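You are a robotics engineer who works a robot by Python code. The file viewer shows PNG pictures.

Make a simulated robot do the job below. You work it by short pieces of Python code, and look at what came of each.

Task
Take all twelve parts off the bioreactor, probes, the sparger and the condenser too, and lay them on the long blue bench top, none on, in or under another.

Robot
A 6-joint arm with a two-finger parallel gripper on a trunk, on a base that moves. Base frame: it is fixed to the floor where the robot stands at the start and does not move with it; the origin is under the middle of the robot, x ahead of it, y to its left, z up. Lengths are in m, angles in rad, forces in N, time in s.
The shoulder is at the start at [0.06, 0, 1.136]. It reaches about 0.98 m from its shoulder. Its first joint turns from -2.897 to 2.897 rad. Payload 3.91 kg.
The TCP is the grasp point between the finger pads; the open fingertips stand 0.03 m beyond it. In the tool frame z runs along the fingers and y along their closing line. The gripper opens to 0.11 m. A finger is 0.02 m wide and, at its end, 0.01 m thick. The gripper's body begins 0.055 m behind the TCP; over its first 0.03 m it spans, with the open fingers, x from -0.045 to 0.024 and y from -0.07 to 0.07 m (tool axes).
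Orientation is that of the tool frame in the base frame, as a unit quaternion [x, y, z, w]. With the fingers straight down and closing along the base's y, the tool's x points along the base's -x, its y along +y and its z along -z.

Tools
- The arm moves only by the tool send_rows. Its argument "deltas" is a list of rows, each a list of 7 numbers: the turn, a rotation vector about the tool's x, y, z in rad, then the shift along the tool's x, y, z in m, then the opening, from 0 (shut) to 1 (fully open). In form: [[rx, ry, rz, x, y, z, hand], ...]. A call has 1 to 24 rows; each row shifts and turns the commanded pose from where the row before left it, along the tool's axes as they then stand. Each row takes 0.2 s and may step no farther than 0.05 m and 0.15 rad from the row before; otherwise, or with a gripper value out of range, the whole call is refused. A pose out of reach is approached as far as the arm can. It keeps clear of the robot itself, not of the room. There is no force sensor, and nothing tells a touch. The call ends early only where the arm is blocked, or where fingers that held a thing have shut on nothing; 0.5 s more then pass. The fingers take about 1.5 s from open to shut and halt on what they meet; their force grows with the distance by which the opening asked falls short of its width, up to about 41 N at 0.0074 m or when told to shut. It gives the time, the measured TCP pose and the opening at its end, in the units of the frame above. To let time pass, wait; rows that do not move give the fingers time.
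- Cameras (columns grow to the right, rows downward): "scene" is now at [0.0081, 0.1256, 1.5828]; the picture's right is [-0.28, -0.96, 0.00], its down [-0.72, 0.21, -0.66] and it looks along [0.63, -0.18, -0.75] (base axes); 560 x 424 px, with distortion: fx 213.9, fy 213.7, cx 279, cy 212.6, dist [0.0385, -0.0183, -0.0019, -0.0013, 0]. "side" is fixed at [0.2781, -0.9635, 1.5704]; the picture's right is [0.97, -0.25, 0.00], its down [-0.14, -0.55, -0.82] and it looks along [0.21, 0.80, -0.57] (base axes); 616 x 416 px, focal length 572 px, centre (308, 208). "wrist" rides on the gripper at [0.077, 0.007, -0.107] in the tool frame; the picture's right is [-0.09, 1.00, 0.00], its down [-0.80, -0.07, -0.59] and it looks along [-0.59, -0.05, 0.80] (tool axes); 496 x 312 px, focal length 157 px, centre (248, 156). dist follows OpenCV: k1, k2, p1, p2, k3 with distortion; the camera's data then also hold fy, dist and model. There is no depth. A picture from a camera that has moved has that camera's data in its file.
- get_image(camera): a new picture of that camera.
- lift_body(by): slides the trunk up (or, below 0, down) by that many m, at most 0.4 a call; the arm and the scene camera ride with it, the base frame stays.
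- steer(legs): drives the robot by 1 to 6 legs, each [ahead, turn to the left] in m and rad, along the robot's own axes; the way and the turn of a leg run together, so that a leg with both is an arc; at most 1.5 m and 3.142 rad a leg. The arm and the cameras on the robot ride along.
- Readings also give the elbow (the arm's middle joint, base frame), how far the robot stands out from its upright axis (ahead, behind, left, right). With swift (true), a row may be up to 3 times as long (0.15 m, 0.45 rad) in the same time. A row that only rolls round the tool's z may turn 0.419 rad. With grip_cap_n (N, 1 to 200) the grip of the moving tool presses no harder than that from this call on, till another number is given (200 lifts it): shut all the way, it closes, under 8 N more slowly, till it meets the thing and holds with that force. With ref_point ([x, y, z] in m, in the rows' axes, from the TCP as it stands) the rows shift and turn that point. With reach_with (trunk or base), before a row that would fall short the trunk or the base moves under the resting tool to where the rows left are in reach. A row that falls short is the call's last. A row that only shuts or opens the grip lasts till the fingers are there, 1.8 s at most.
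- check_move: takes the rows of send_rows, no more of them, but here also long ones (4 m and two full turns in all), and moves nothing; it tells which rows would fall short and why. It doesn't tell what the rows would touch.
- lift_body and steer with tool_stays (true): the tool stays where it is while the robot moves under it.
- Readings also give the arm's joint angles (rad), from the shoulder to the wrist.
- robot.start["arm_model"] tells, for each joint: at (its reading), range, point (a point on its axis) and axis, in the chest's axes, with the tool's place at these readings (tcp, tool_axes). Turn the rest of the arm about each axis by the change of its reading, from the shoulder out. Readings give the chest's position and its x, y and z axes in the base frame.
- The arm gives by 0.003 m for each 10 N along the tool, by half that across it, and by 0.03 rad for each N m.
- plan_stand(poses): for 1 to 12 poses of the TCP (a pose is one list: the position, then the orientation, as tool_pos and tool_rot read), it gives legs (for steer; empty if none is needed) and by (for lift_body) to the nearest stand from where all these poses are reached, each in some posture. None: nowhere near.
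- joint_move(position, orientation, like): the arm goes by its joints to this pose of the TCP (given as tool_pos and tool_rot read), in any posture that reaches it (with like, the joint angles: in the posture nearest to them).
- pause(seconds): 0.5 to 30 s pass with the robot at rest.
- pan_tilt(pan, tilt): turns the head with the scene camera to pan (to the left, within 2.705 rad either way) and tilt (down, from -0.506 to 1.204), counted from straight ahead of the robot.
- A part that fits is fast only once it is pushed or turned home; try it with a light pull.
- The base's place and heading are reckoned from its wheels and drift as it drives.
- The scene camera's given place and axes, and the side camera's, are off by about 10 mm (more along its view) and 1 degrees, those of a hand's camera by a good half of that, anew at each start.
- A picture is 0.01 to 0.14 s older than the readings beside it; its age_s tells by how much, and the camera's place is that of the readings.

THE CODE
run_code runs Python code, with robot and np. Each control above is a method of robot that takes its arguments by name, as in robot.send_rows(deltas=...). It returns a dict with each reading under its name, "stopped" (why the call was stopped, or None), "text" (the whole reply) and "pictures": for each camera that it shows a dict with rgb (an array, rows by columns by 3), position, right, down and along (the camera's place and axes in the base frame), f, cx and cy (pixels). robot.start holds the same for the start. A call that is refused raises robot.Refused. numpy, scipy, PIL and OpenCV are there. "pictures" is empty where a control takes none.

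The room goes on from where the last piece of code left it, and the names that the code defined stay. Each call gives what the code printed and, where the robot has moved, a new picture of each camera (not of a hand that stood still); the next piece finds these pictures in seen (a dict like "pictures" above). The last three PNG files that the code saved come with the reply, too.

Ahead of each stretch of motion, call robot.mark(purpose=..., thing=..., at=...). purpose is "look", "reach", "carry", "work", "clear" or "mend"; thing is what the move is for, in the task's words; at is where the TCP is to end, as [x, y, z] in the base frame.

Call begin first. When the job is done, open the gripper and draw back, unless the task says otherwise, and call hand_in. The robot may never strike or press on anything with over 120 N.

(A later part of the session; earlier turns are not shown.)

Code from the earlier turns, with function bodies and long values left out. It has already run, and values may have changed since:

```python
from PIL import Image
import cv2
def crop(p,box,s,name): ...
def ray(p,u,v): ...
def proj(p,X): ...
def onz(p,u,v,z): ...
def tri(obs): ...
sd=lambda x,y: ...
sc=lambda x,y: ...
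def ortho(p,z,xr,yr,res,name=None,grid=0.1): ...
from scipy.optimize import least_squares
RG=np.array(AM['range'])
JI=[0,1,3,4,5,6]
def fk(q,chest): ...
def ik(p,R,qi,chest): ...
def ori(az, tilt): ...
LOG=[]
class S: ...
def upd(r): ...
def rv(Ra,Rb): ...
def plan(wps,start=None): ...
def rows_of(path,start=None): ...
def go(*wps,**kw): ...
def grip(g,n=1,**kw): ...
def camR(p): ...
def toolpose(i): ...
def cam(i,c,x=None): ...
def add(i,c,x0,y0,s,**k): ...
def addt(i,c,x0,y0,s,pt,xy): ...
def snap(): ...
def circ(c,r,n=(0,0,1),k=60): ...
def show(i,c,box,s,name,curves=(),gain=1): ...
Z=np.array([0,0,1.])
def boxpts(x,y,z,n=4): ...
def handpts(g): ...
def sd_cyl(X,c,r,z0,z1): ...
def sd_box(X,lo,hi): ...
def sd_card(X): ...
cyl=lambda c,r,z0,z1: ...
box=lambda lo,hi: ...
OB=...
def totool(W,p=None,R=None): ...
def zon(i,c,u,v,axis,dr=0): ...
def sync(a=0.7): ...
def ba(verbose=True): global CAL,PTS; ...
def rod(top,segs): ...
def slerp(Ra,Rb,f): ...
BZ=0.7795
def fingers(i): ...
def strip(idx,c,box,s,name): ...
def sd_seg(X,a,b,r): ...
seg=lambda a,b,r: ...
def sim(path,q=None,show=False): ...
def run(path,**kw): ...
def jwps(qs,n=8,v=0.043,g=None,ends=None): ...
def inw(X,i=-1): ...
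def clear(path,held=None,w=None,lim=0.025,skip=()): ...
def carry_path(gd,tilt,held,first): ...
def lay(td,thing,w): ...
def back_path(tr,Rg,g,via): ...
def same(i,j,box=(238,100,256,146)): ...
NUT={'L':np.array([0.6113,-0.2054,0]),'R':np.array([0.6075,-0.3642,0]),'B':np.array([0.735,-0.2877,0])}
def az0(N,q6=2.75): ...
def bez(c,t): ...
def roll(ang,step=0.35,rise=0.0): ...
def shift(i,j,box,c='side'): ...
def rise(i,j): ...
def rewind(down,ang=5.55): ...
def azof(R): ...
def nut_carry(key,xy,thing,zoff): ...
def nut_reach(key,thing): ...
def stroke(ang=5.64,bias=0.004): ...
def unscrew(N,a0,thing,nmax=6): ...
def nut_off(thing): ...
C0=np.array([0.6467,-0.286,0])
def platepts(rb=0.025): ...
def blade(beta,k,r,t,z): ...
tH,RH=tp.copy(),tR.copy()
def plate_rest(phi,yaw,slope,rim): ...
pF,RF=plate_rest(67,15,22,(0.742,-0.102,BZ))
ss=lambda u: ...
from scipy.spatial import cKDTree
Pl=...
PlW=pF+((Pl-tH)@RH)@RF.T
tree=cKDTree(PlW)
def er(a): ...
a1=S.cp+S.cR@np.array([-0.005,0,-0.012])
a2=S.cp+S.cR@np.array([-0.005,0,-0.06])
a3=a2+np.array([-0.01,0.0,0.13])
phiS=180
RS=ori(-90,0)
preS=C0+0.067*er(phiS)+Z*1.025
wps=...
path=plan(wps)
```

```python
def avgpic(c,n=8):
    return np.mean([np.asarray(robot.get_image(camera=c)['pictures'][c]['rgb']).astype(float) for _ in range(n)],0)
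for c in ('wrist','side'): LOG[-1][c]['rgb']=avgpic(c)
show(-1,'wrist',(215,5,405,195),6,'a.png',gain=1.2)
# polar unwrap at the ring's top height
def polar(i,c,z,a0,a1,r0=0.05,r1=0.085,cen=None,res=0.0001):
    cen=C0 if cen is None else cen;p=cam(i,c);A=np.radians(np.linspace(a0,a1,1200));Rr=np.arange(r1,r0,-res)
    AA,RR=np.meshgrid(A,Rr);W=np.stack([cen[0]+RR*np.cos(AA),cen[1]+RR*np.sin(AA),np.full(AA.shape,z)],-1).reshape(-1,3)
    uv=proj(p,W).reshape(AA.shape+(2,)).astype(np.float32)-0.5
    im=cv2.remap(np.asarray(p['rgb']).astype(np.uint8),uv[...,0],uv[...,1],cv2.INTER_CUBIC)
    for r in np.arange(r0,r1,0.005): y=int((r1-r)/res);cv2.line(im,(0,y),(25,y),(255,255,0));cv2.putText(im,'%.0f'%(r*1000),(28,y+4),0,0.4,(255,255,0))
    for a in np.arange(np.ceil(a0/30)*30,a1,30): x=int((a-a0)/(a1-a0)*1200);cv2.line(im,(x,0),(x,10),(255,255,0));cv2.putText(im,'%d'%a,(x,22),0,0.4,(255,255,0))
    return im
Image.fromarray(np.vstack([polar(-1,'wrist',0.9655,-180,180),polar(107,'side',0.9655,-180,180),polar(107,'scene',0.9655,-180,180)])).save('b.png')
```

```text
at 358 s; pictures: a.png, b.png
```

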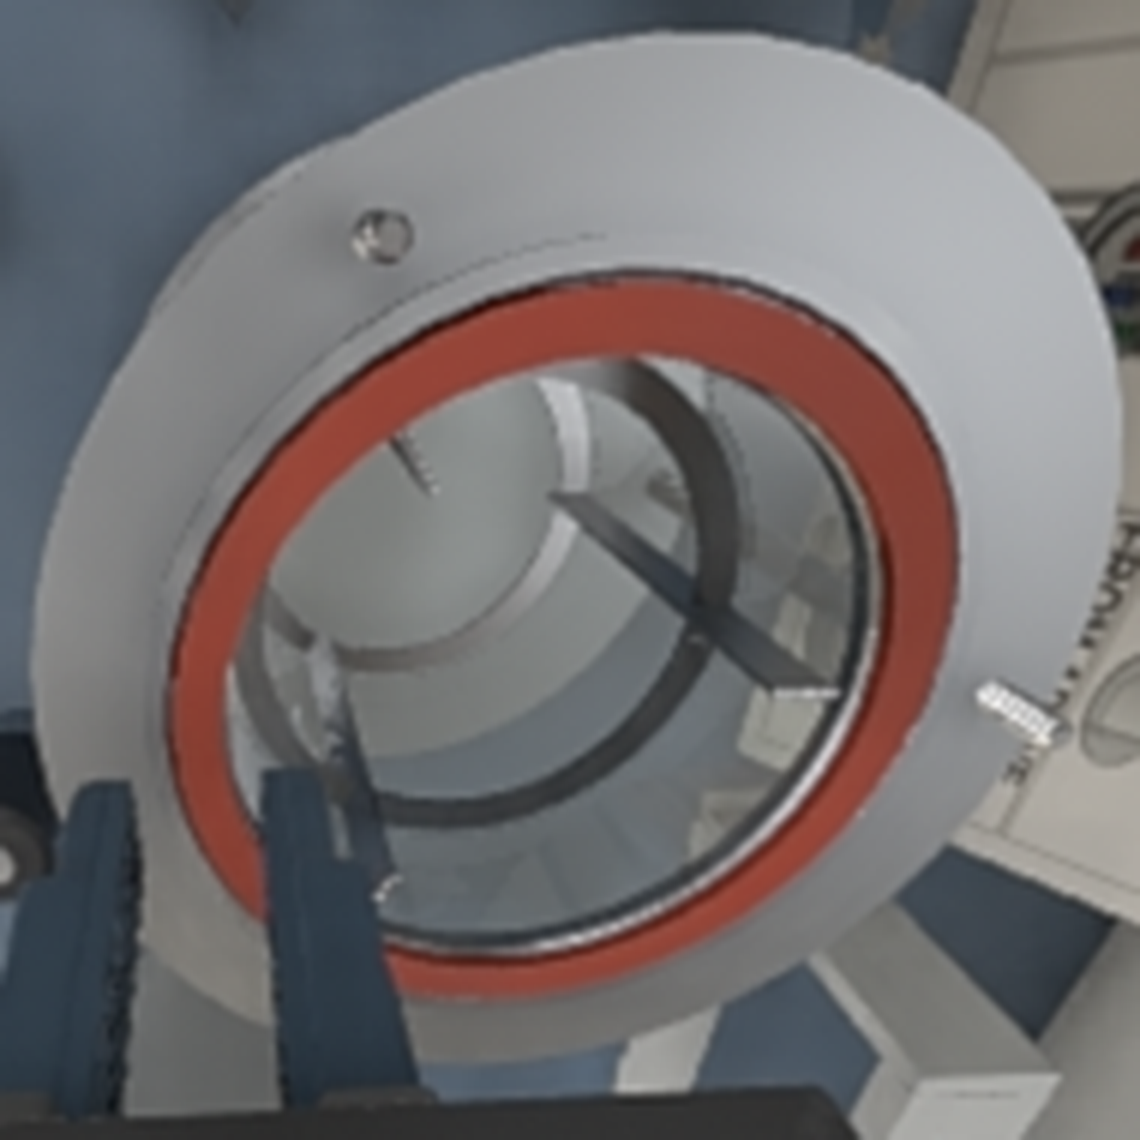

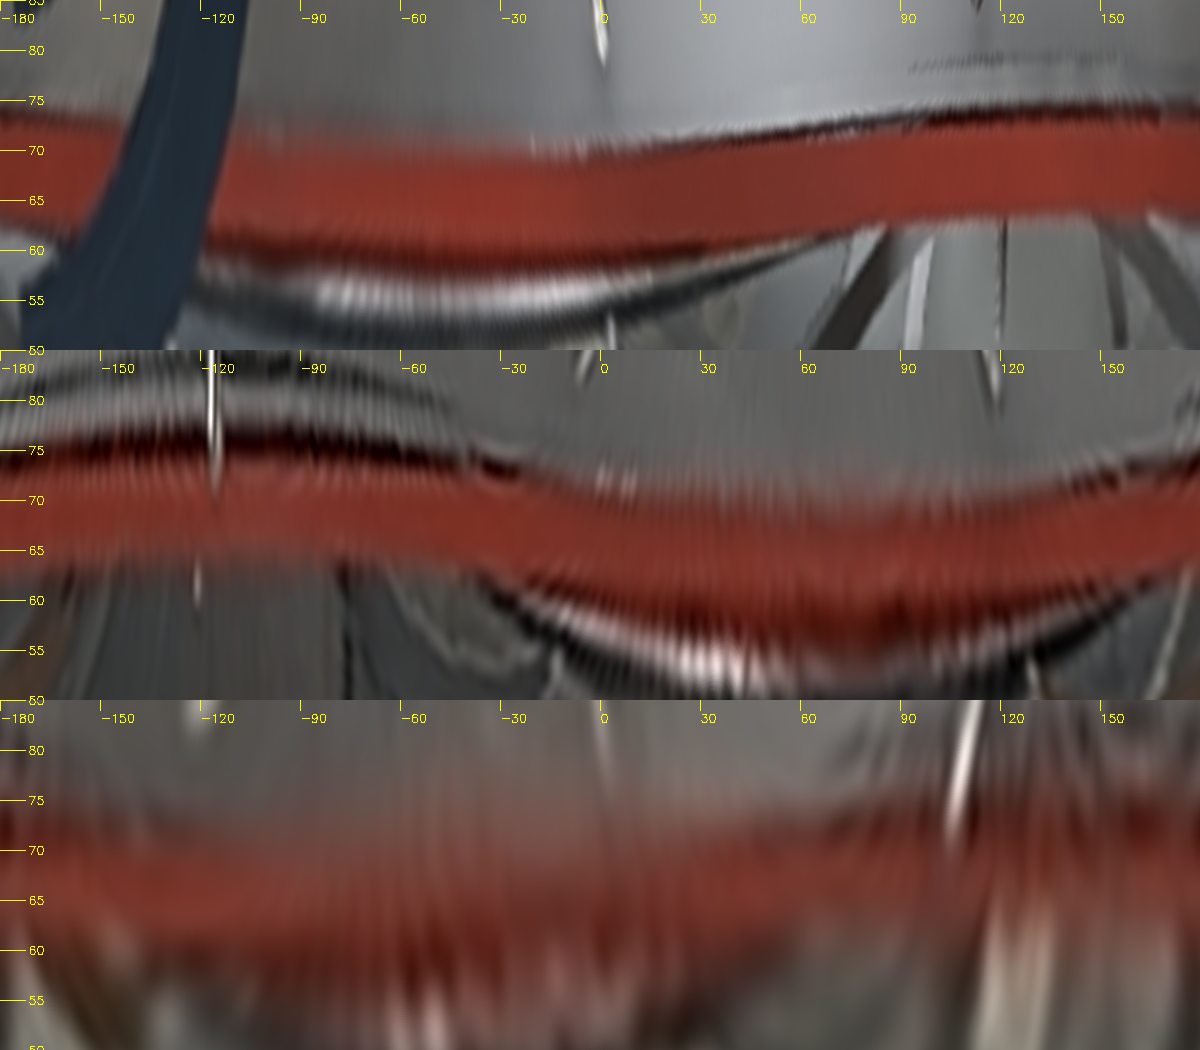

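```python
gS=np.array([0.5799,-0.2862,0.9920])
robot.mark(purpose='reach',thing='seal ring',at=list(gS))
go((gS+Z*0.004,None,0.017,0.015,0.003),(gS,None,None,0.003))
snap()
for c in ('wrist','side'): LOG[-1][c]['rgb']=avgpic(c)
print(toolpose(len(LOG)-1)[0],S.w)
show(-1,'wrist',(205,95,305,175),10,'a.png',gain=1.4)
show(-1,'side',(360,215,420,275),14,'b.png',gain=1.4)
Image.fromarray(np.vstack([polar(-2,'wrist',0.964,-180,180),polar(-1,'wrist',0.964,-180,180),polar(-1,'side',0.964,-180,180)])).save('c.png')
```

```text
t 359.0 at [ 0.5802 -0.2872  0.9936] err mm [ 0.3 -1.   1.6] rot [-0.003  0.003 -0.003] w 0.0174
snap 109 fk-cmd mm [2.4 0.1 1.1] avg-cmd [-0.2  0.1  1.4] chest z 0.9351
[ 0.5797 -0.2861  0.9934] 0.0174
at 359 s; pictures: scene, wrist, side, a.png, b.png, c.png
```

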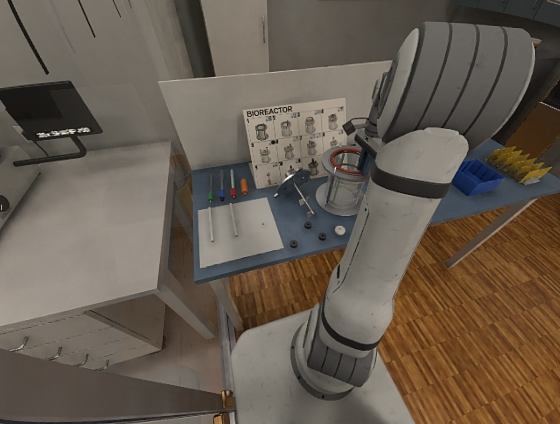

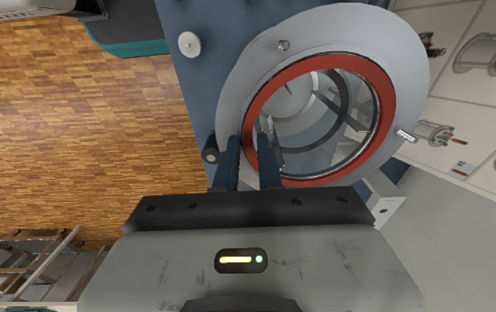

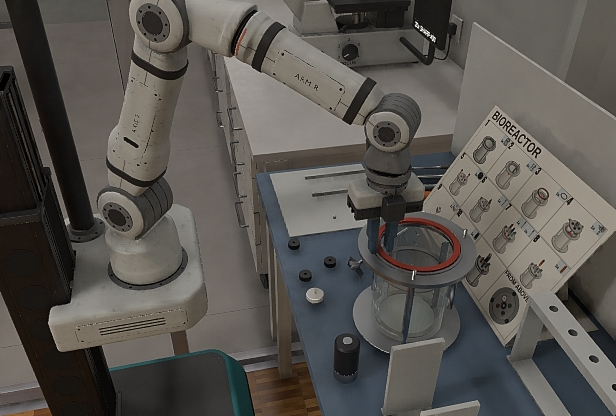

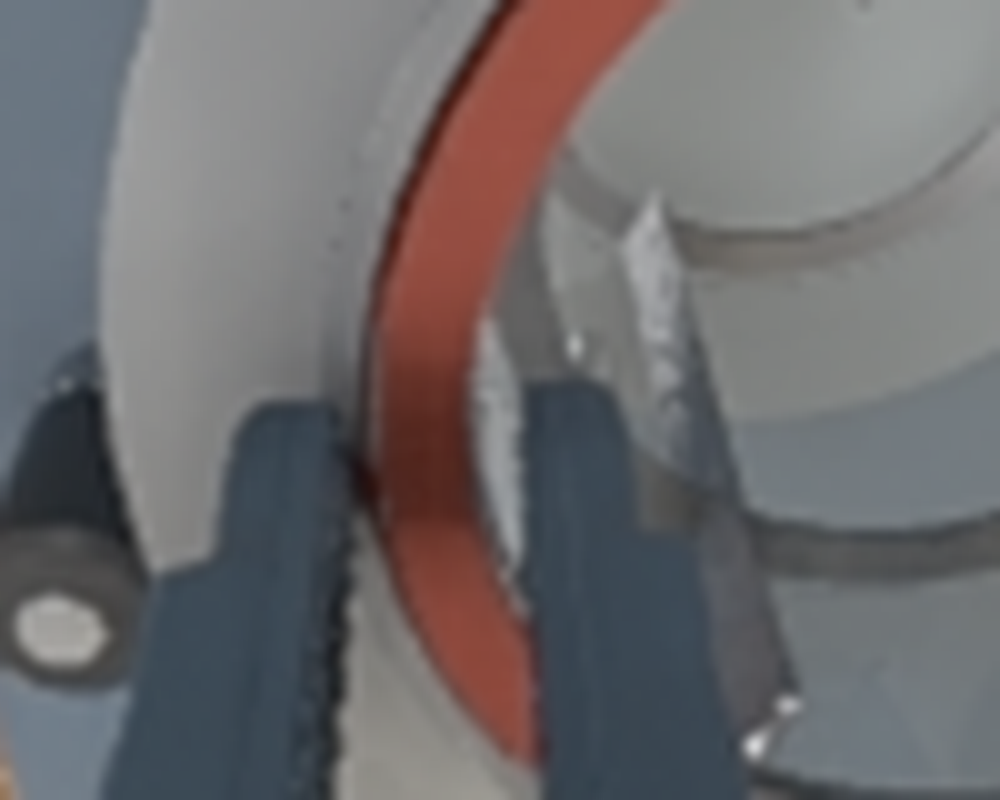

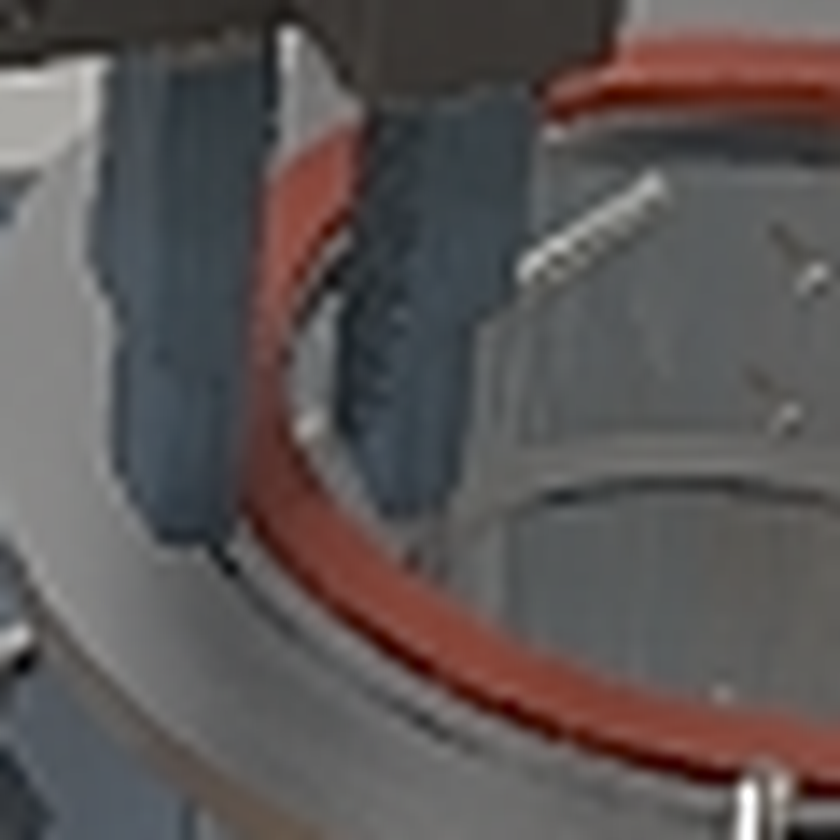

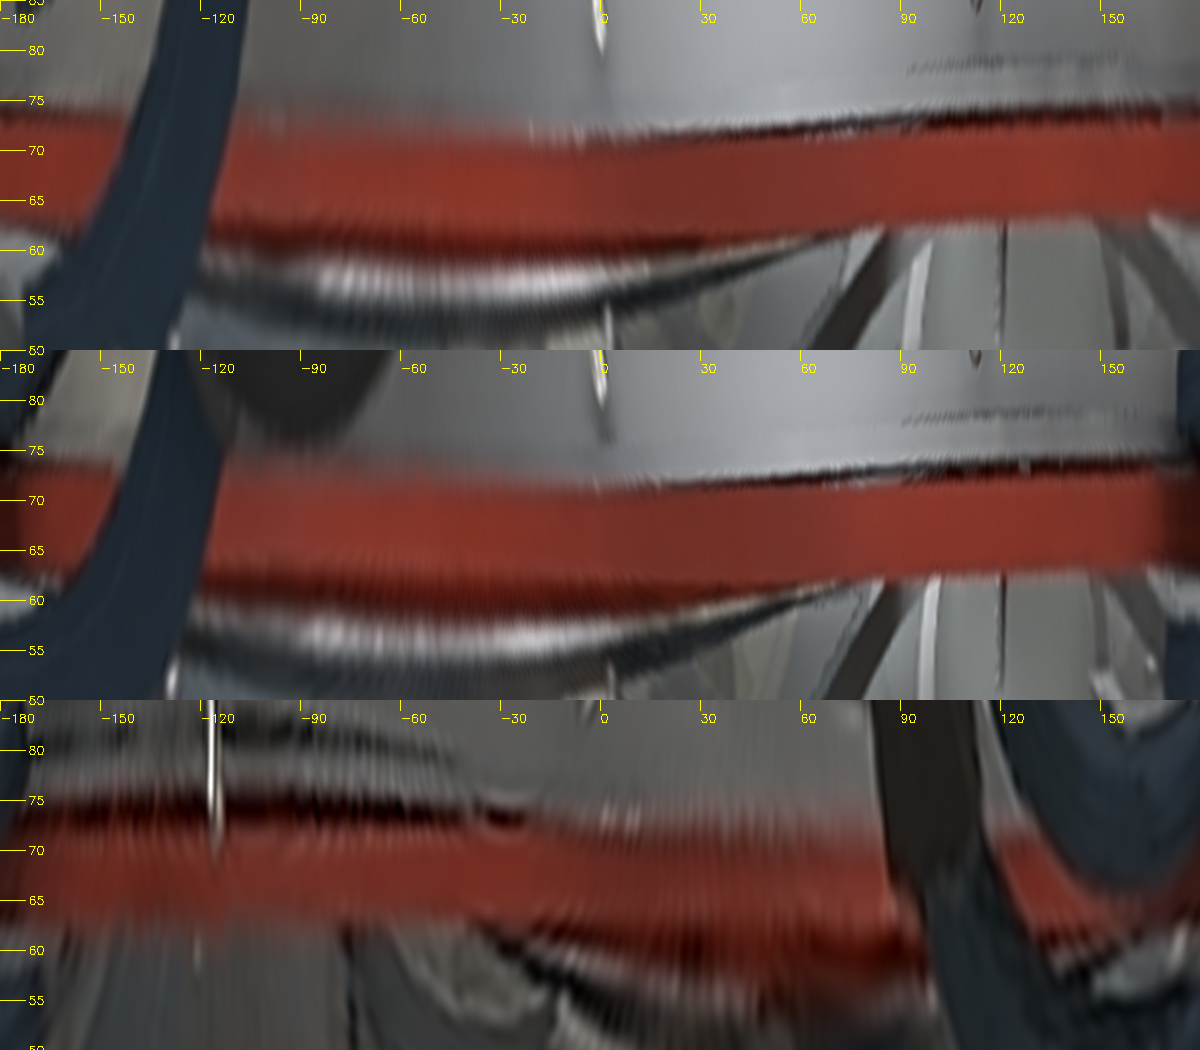

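```python
gS=np.array([0.5796,-0.2862,0.9895])
robot.mark(purpose='reach',thing='seal ring',at=list(gS))
go((gS,None,None,0.002))
snap()
for c in ('wrist','side'): LOG[-1][c]['rgb']=avgpic(c)
print(toolpose(len(LOG)-1)[0],S.w,rise(len(LOG)-2,len(LOG)-1))
strip([-2,-1],'wrist',(215,105,285,165),9,'a.png')
strip([-2,-1],'side',(360,215,410,275),12,'b.png')
```

```text
t 359.6 at [ 0.5801 -0.2871  0.9936] err mm [ 0.5 -0.9  4.1] rot [-0.006 -0.    -0.003] w 0.0172
snap 110 fk-cmd mm [ 2.6 -0.3  2.9] avg-cmd [ 0.  -0.1  4.5] chest z 0.9351
[ 0.5796 -0.2863  0.994 ] 0.0172 0.13
at 360 s; pictures: scene, wrist, side, a.png, b.png
```

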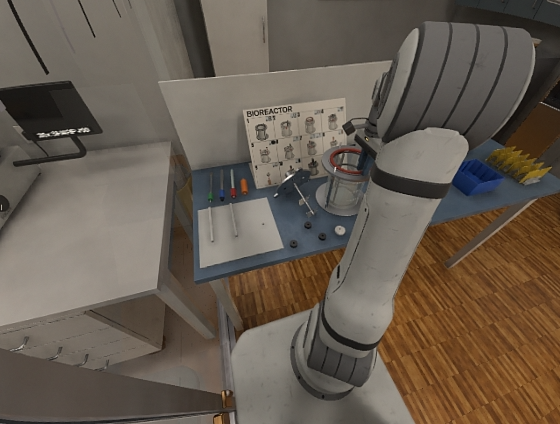

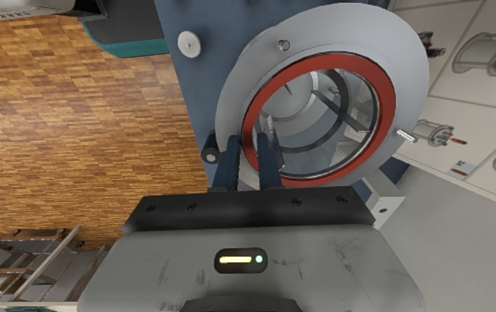

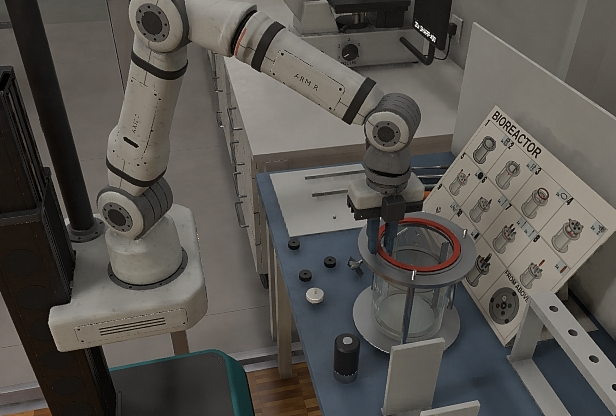

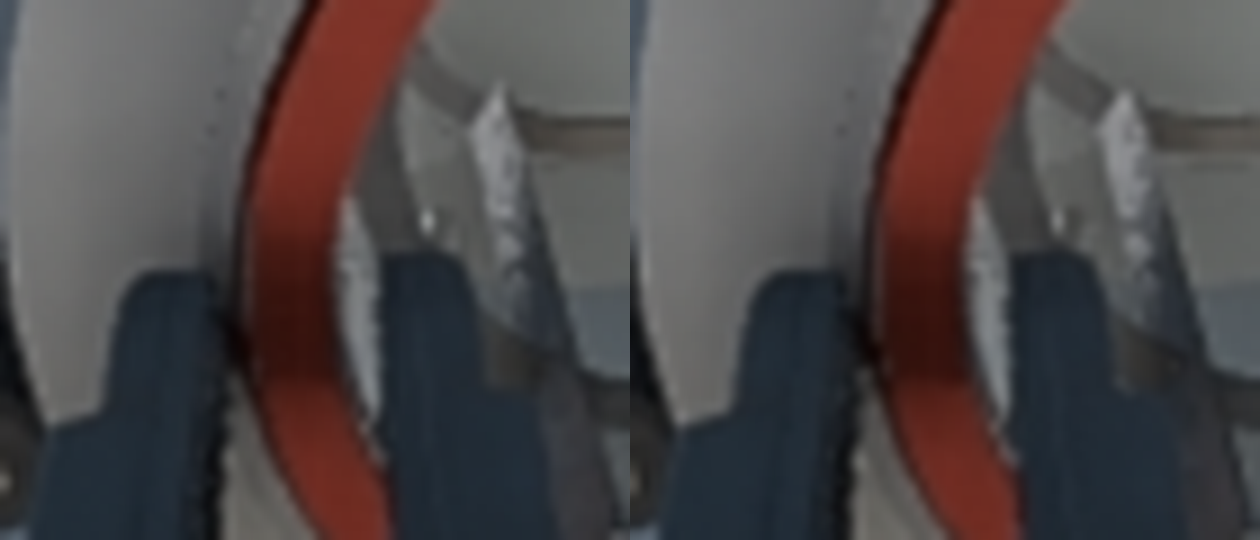

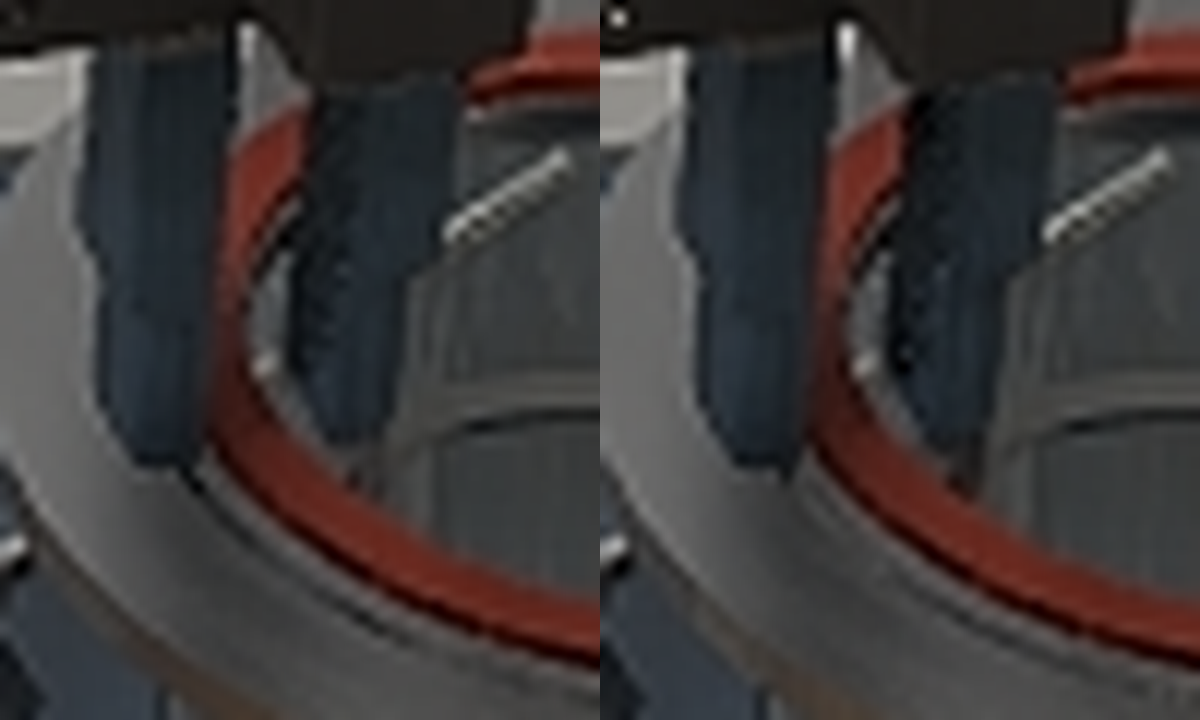

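```python
gS=np.array([0.5796,-0.2862,0.9928])
robot.mark(purpose='reach',thing='seal ring',at=list(gS))
run([(gS,S.cR,S.g),(gS,S.cR,0.0)],grip_cap_n=25)
snap()
for c in ('wrist','side'): LOG[-1][c]['rgb']=avgpic(c)
print(toolpose(len(LOG)-1)[0],S.w,rise(len(LOG)-2,len(LOG)-1))
strip([-2,-1],'wrist',(215,105,285,165),9,'a.png')
strip([-2,-1],'side',(360,205,480,295),5,'b.png')
```

```text
t 360.5 at [ 0.5795 -0.2863  0.9917] err mm [-0.1 -0.1 -1.1] rot [-0.001 -0.004 -0.007] w 0.0093
snap 111 fk-cmd mm [ 1.  -0.5 -0.3] avg-cmd [-0.4 -0.2 -0.8] chest z 0.935
[ 0.5792 -0.2864  0.992 ] 0.0093 -1.21
at 361 s; pictures: scene, wrist, side, a.png, b.png
```

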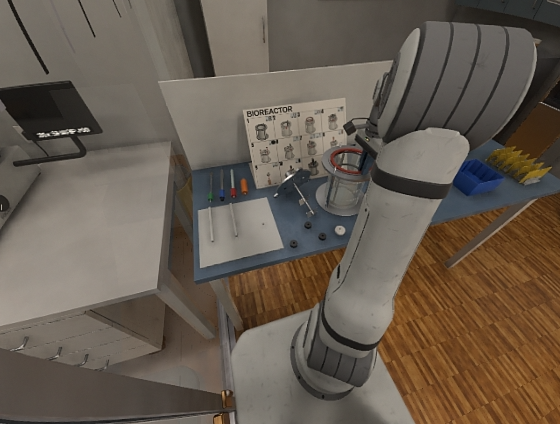

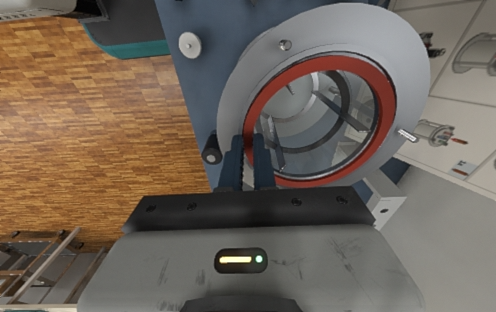

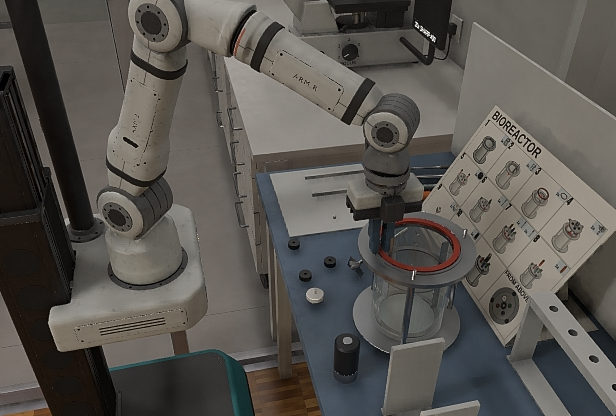

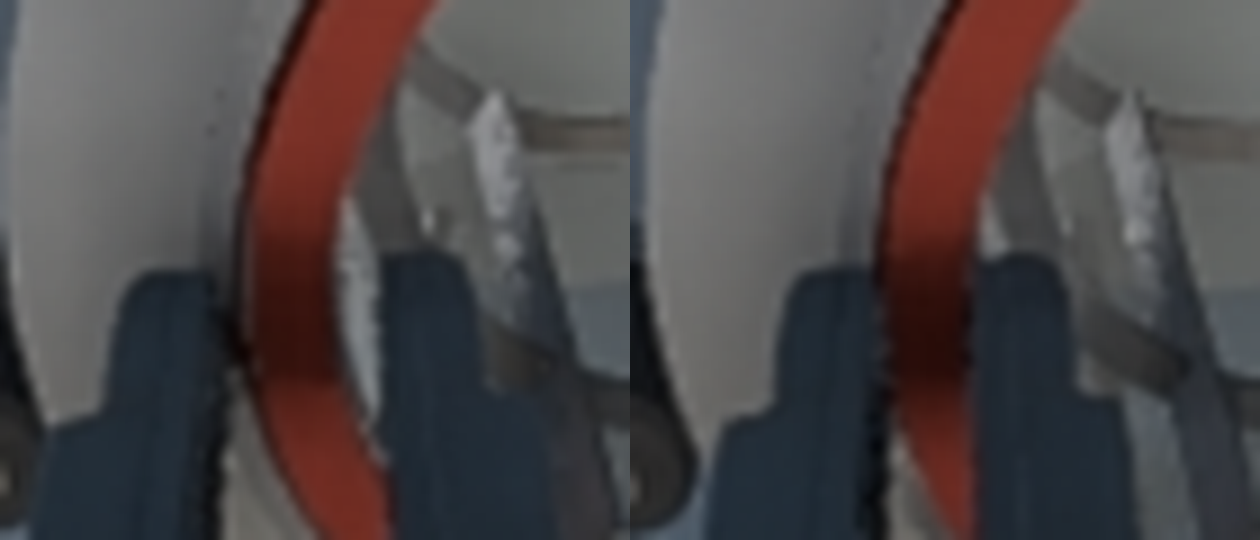

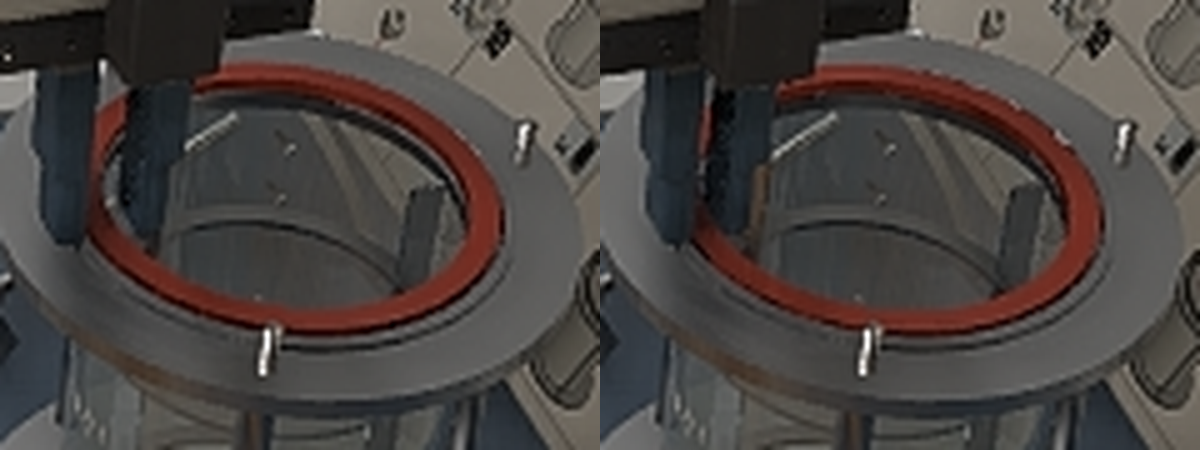

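```python
plS=np.array([0.535,-0.683,BZ])
robot.mark(purpose='carry',thing='seal ring',at=[0.468,-0.683,BZ+0.032])
go((S.cp+Z*0.008,None,None,0.003,0.003),(S.cp+Z*0.04,None,None,0.015))
snap()
print(toolpose(len(LOG)-1)[0],S.w)
strip([-2,-1],'wrist',(205,0,445,200),2.6,'a.png')
strip([-2,-1],'side',(345,175,485,355),4.5,'b.png')
```

```text
t 363.0 at [ 0.5809 -0.2851  1.0318] err mm [ 1.3  1.1 -1. ] rot [ 0.    -0.003 -0.007] w 0.0092
snap 112 fk-cmd mm [ 2.   1.4 -1.7] avg-cmd [ 0.7  1.1 -1. ] chest z 0.935
[ 0.5803 -0.2851  1.0318] 0.0092
at 363 s; pictures: scene, wrist, side, a.png, b.png
```

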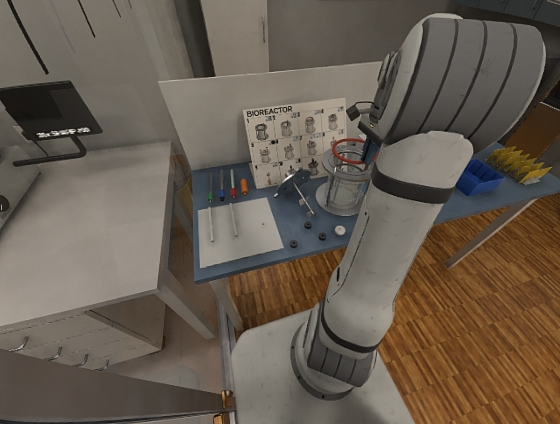

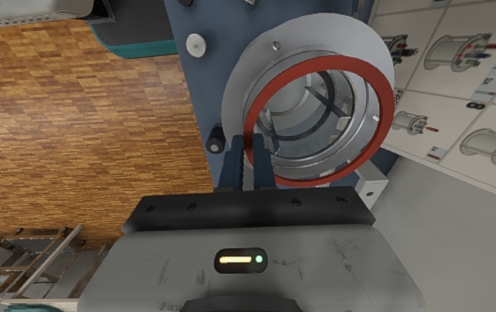

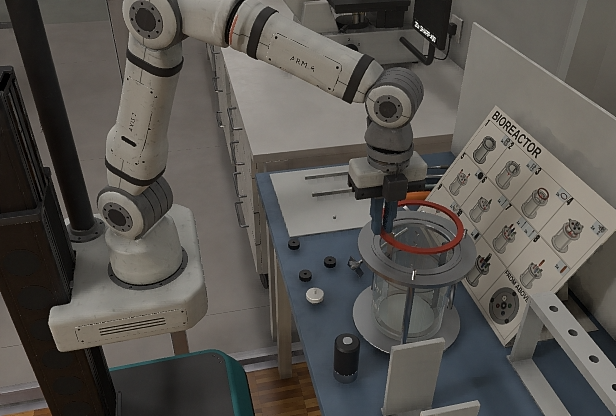

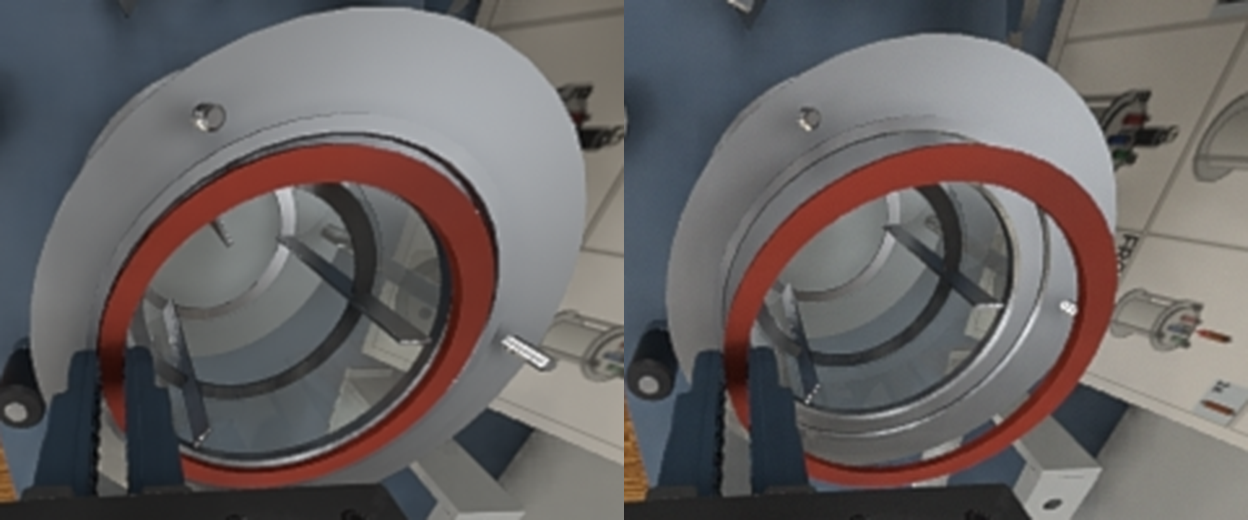

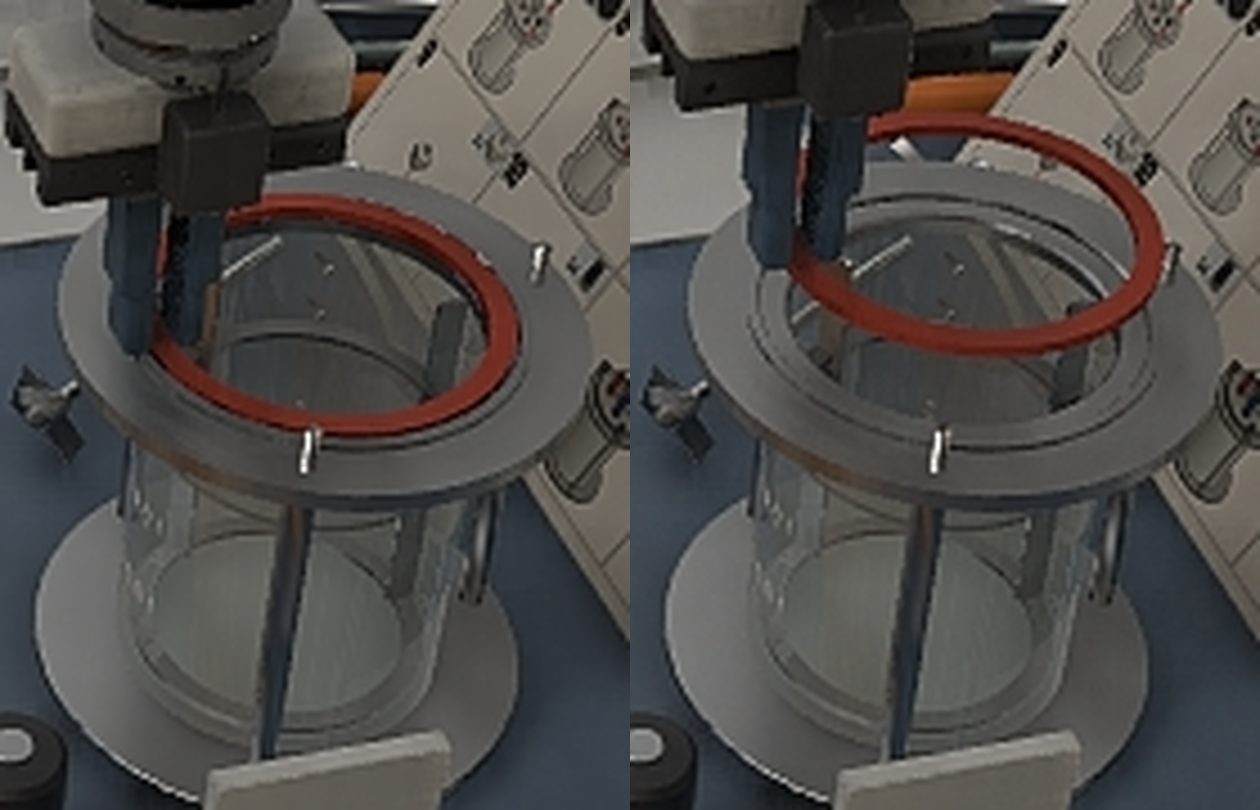

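```python
iS=len(LOG)-1
def redpts(i,c,box):
    a=np.asarray(LOG[i][c]['rgb']).astype(float);m=(a[...,0]>1.6*a[...,1])&(a[...,0]>50)
    v,u=np.nonzero(m);k=(u>=box[0])&(u<box[2])&(v>=box[1])&(v<box[3]);return np.stack([u[k],v[k]],1)+0.5
U={'wrist':redpts(iS,'wrist',(240,50,397,190)),'side':redpts(iS,'side',(380,202,466,256))}
RY={c:[np.array(x) for x in zip(*[ray(cam(iS,c),u,v) for u,v in U[c]])] for c in U}
def resid(x):
    n=np.array([x[3],x[4],1]);n/=np.linalg.norm(n);out=[]
    for c,(o,d) in RY.items():
        X=o+d*(((x[:3]-o)@n)/(d@n))[:,None];out.append(np.linalg.norm(X-x[:3],axis=1)-0.067)
    return np.concatenate(out)
s_=least_squares(resid,[0.647,-0.286,1.0,0,0],loss='soft_l1',f_scale=0.006);print(s_.x)
tp,tR=toolpose(iS);nS=np.r_[s_.x[3:],1];nS/=np.linalg.norm(nS)
heldS=(np.concatenate([circ(s_.x[:3]+nS*dz,r,nS) for dz in (-.002,.002) for r in (.062,.072)])-tp)@tR
cS=(s_.x[:3]-tp)@tR;print('centre in tool',cS,'z range',heldS[:,2].min(),heldS[:,2].max())
RE=ori(-98,0);pE=plS-RE@cS;pE[2]=BZ+max(heldS[:,2].max(),0.031)+0.001
print(pE)
wps=[(np.r_[pE[:2]+[0.008,0.03],1.03],RE,None,0.035,0.06),(np.r_[pE[:2],0.97],None,None,0.03,0.03),(pE+Z*0.025,None,None,0.03)]
path=plan(wps);Q=sim(path);clear(path,held=heldS,w=0.01,lim=0.04)
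show(107,'scene',(360,150,520,260),7,'a.png',curves=[circ(plS,0.072)])
show(iS,'side',(345,175,485,355),5,'b.png',curves=[circ(s_.x[:3],0.067,nS)])
```

```text
[ 0.6468 -0.2864  1.0008 -0.0226  0.0036]
centre in tool [-0.0008  0.0664  0.0312] z range 0.02776144637255913 0.03460459456804378
[ 0.4694 -0.6729  0.8151]
rows 21 ik err 0.0000 maxstep [0.06 0.12 0.21 0.   0.09 0.04] min [0.64 0.23 0.4  0.   1.26 0.54] max [1.17 1.05 1.65 0.   1.72 0.93] end [1.17 1.05 0.78 0.   1.31 0.54]
near: held-ustand 16mm@13, held-studs 18mm@4, cam-ustand 20mm@20, held-bin 20mm@16, held-postR 20mm@4, held-bench 26mm@20, held-postB 27mm@0, held-postL 27mm@0, fing-bench 31mm@20, held-flange 32mm@3, fing-postR 36mm@2, fing-flange 36mm@2, fing-studs 37mm@2
at 363 s; pictures: a.png, b.png
```

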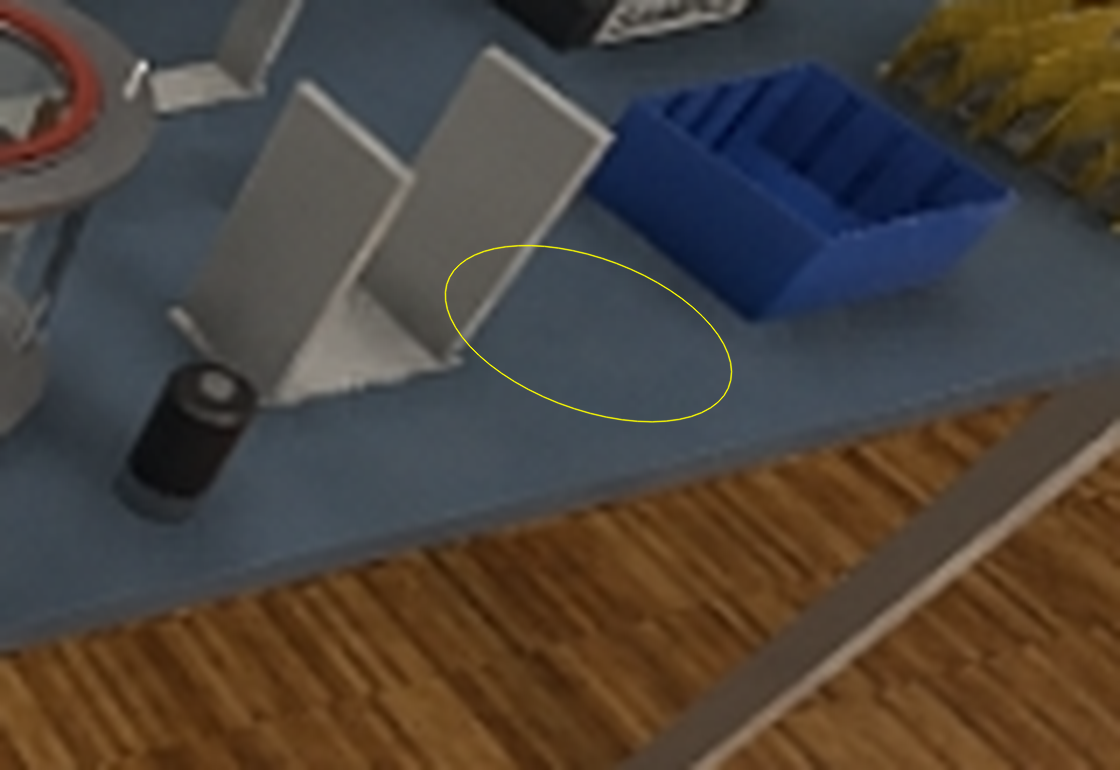

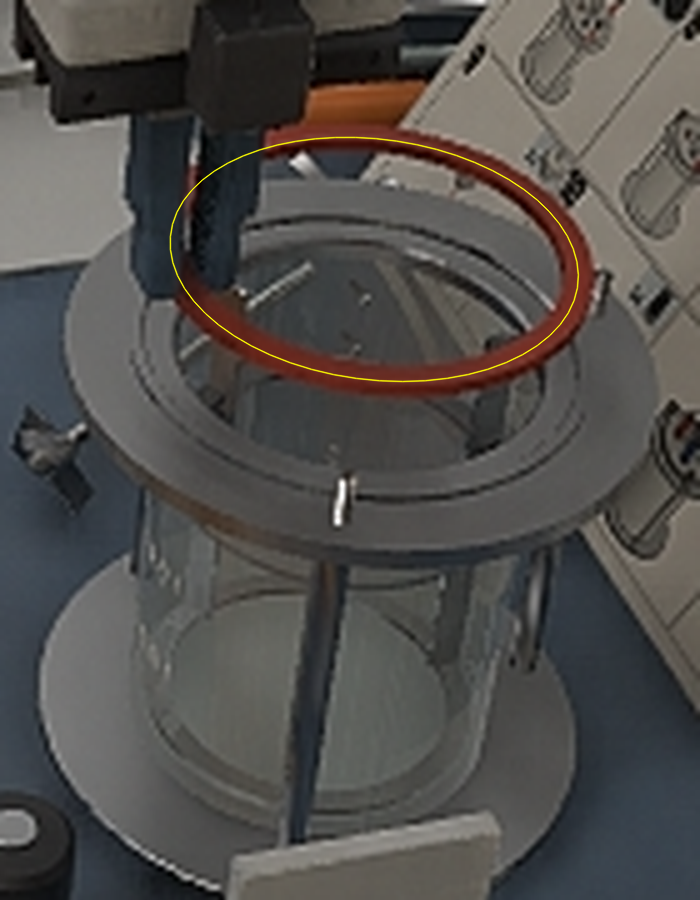

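```python
plS=np.array([0.533,-0.685,BZ]);RE=ori(-94,0);pE=plS-RE@cS;pE[2]=BZ+0.0352
wps=[(np.array([0.455,-0.61,1.025]),RE,None,0.035,0.06),(np.array([0.45,-0.677,0.95]),None,None,0.03,0.04),(pE+Z*0.02,None,None,0.03)]
path=plan(wps);Q=sim(path);clear(path,held=heldS,w=0.01,lim=0.035)
assert S.ikerr<0.002 and S.clr>0.012
robot.mark(purpose='carry',thing='seal ring',at=list(pE))
run(path)
snap()
show(-1,'wrist',(130,0,496,230),3.2,'a.png',gain=1.2)
ortho(cam(-1,'wrist'),BZ,(0.40,0.70),(-0.85,-0.50),0.0004,'b.png',grid=0.05)
```

```text
rows 21 ik err 0.0000 maxstep [0.06 0.08 0.12 0.   0.06 0.05] min [0.64 0.23 0.63 0.   1.26 0.45] max [1.19 1.07 1.65 0.   1.54 0.93] end [1.18 1.07 0.74 0.   1.33 0.47]
near: held-ustand 4mm@13, held-studs 15mm@5, held-bin 18mm@20, held-postR 18mm@5, held-bench 21mm@20, fing-bench 25mm@20, held-postL 27mm@0, held-postB 27mm@0, held-flange 30mm@5, cam-ustand 30mm@20
Traceback (most recent call last):
  File "code84", line 4, in <module>
    assert S.ikerr<0.002 and S.clr>0.012
           ^^^^^^^^^^^^^^^^^^^^^^^^^^^^^
AssertionError
at 363 s; pictures: none, as the robot has not moved
```

```python
wps=[(np.array([0.45,-0.655,1.033]),RE,None,0.035,0.06),(np.array([0.447,-0.68,0.965]),None,None,0.03,0.04),(pE+Z*0.02,None,None,0.03)]
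path=plan(wps);Q=sim(path);clear(path,held=heldS,w=0.01,lim=0.035)
assert S.ikerr<0.002 and S.clr>0.012
robot.mark(purpose='carry',thing='seal ring',at=list(pE))
run(path)
snap()
show(-1,'wrist',(130,0,496,230),3.2,'a.png',gain=1.2)
ortho(cam(-1,'wrist'),BZ,(0.40,0.70),(-0.85,-0.50),0.0004,'b.png',grid=0.05)
```

```text
rows 22 ik err 0.0000 maxstep [0.06 0.11 0.19 0.   0.09 0.05] min [0.64 0.23 0.43 0.   1.26 0.44] max [1.2  1.07 1.65 0.   1.72 0.93] end [1.18 1.07 0.74 0.   1.33 0.47]
near: held-bin 18mm@17, held-studs 18mm@0, held-ustand 20mm@14, held-bench 21mm@21, held-postR 21mm@0, fing-bench 25mm@21, held-postL 27mm@0, held-postB 27mm@0, cam-ustand 30mm@21, held-flange 32mm@0
t 367.7 at [ 0.4677 -0.6782  0.8314] err mm [ 0.9  1.3 -3.3] rot [-0.006  0.003  0.   ] w 0.0092
snap 113 fk-cmd mm [ 1.7  1.1 -3.6] avg-cmd [-0.5  1.6 -3.6] chest z 0.935
at 368 s; pictures: scene, wrist, side, a.png, b.png
```

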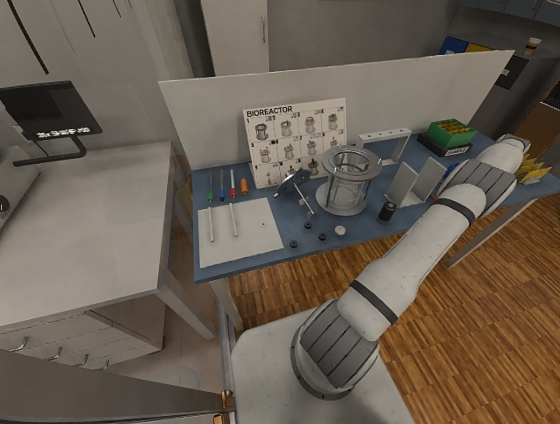

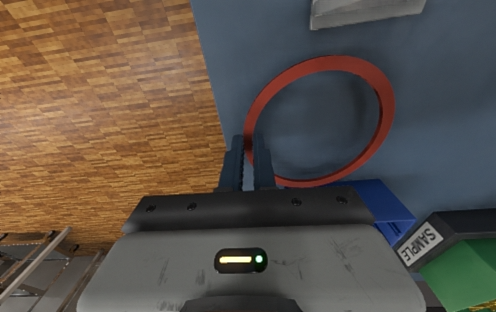

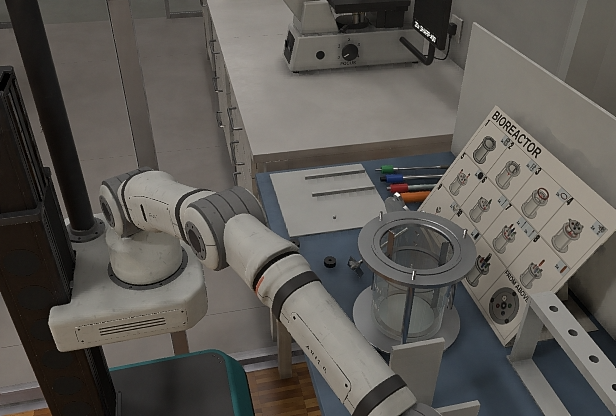

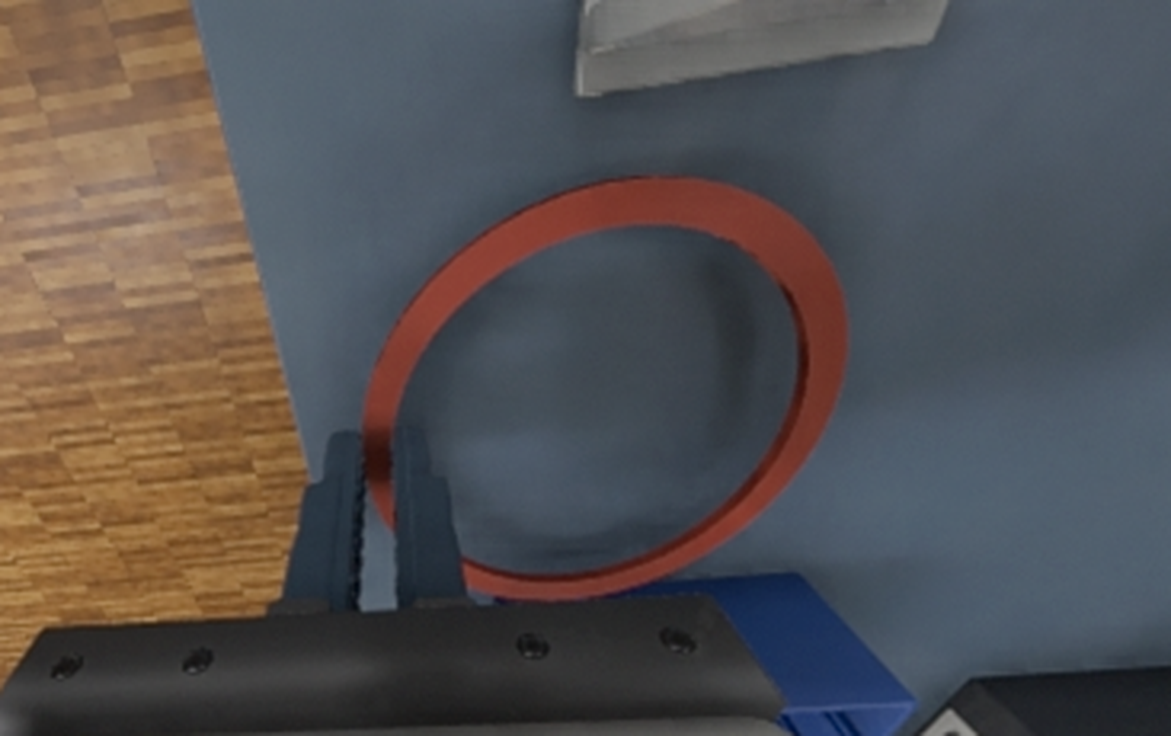

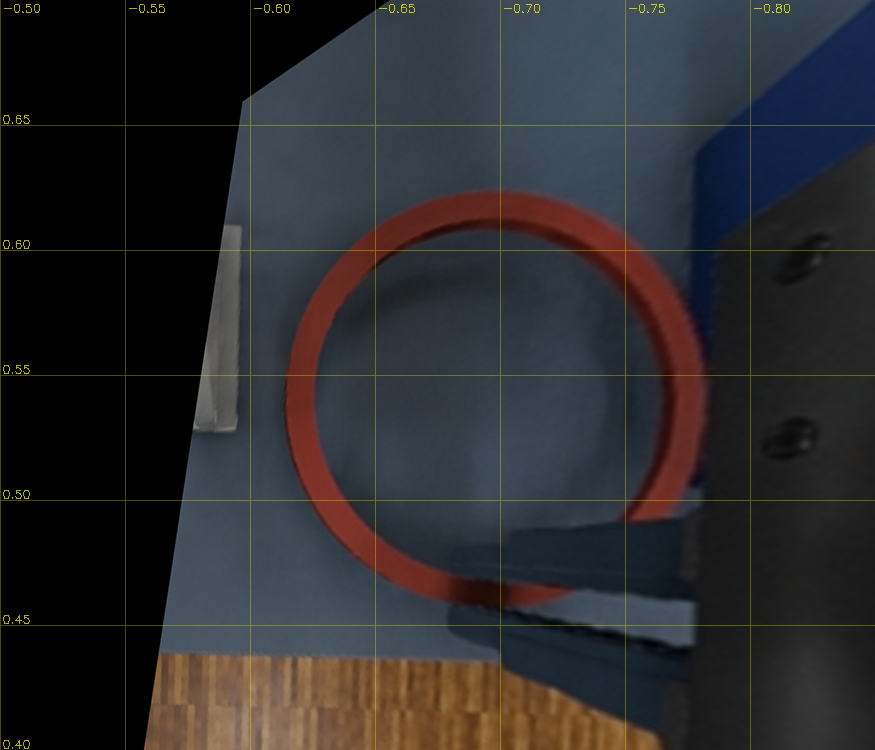

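```python
pE=np.r_[S.cp[:2]+[0,-0.0015],0.8152]
robot.mark(purpose='carry',thing='seal ring',at=list(pE))
go((pE,None,None,0.006))
print(S.p[2]-BZ)
if S.p[2]-BZ<0.0368:
    robot.mark(purpose='clear',thing='seal ring',at=list(pE))
    grip(0.022)
snap()
strip([-2,-1],'wrist',(205,0,445,220),2.6,'a.png')
# baffle pictures for measuring
LOG[-1]['side']['rgb']=avgpic('side');LOG[-1]['scene']['rgb']=avgpic('scene')
show(-1,'side',(360,210,470,350),8,'b.png',gain=1.5)
show(-1,'scene',(315,138,387,215),13,'c.png',gain=1.3)
```

```text
t 369.0 at [ 0.4666 -0.679   0.8141] err mm [-0.2  2.  -1.1] rot [-0.004  0.002  0.   ] w 0.0093
0.034600000000000075
t 369.8 at [ 0.4667 -0.68    0.8116] err mm [-0.1  1.  -3.6] rot [ 0.006 -0.     0.   ] w 0.0219
snap 114 fk-cmd mm [ 1.7  1.3 -4. ] avg-cmd [-0.3  1.4 -3.8] chest z 0.935
at 370 s; pictures: scene, wrist, side, a.png, b.png, c.png
```

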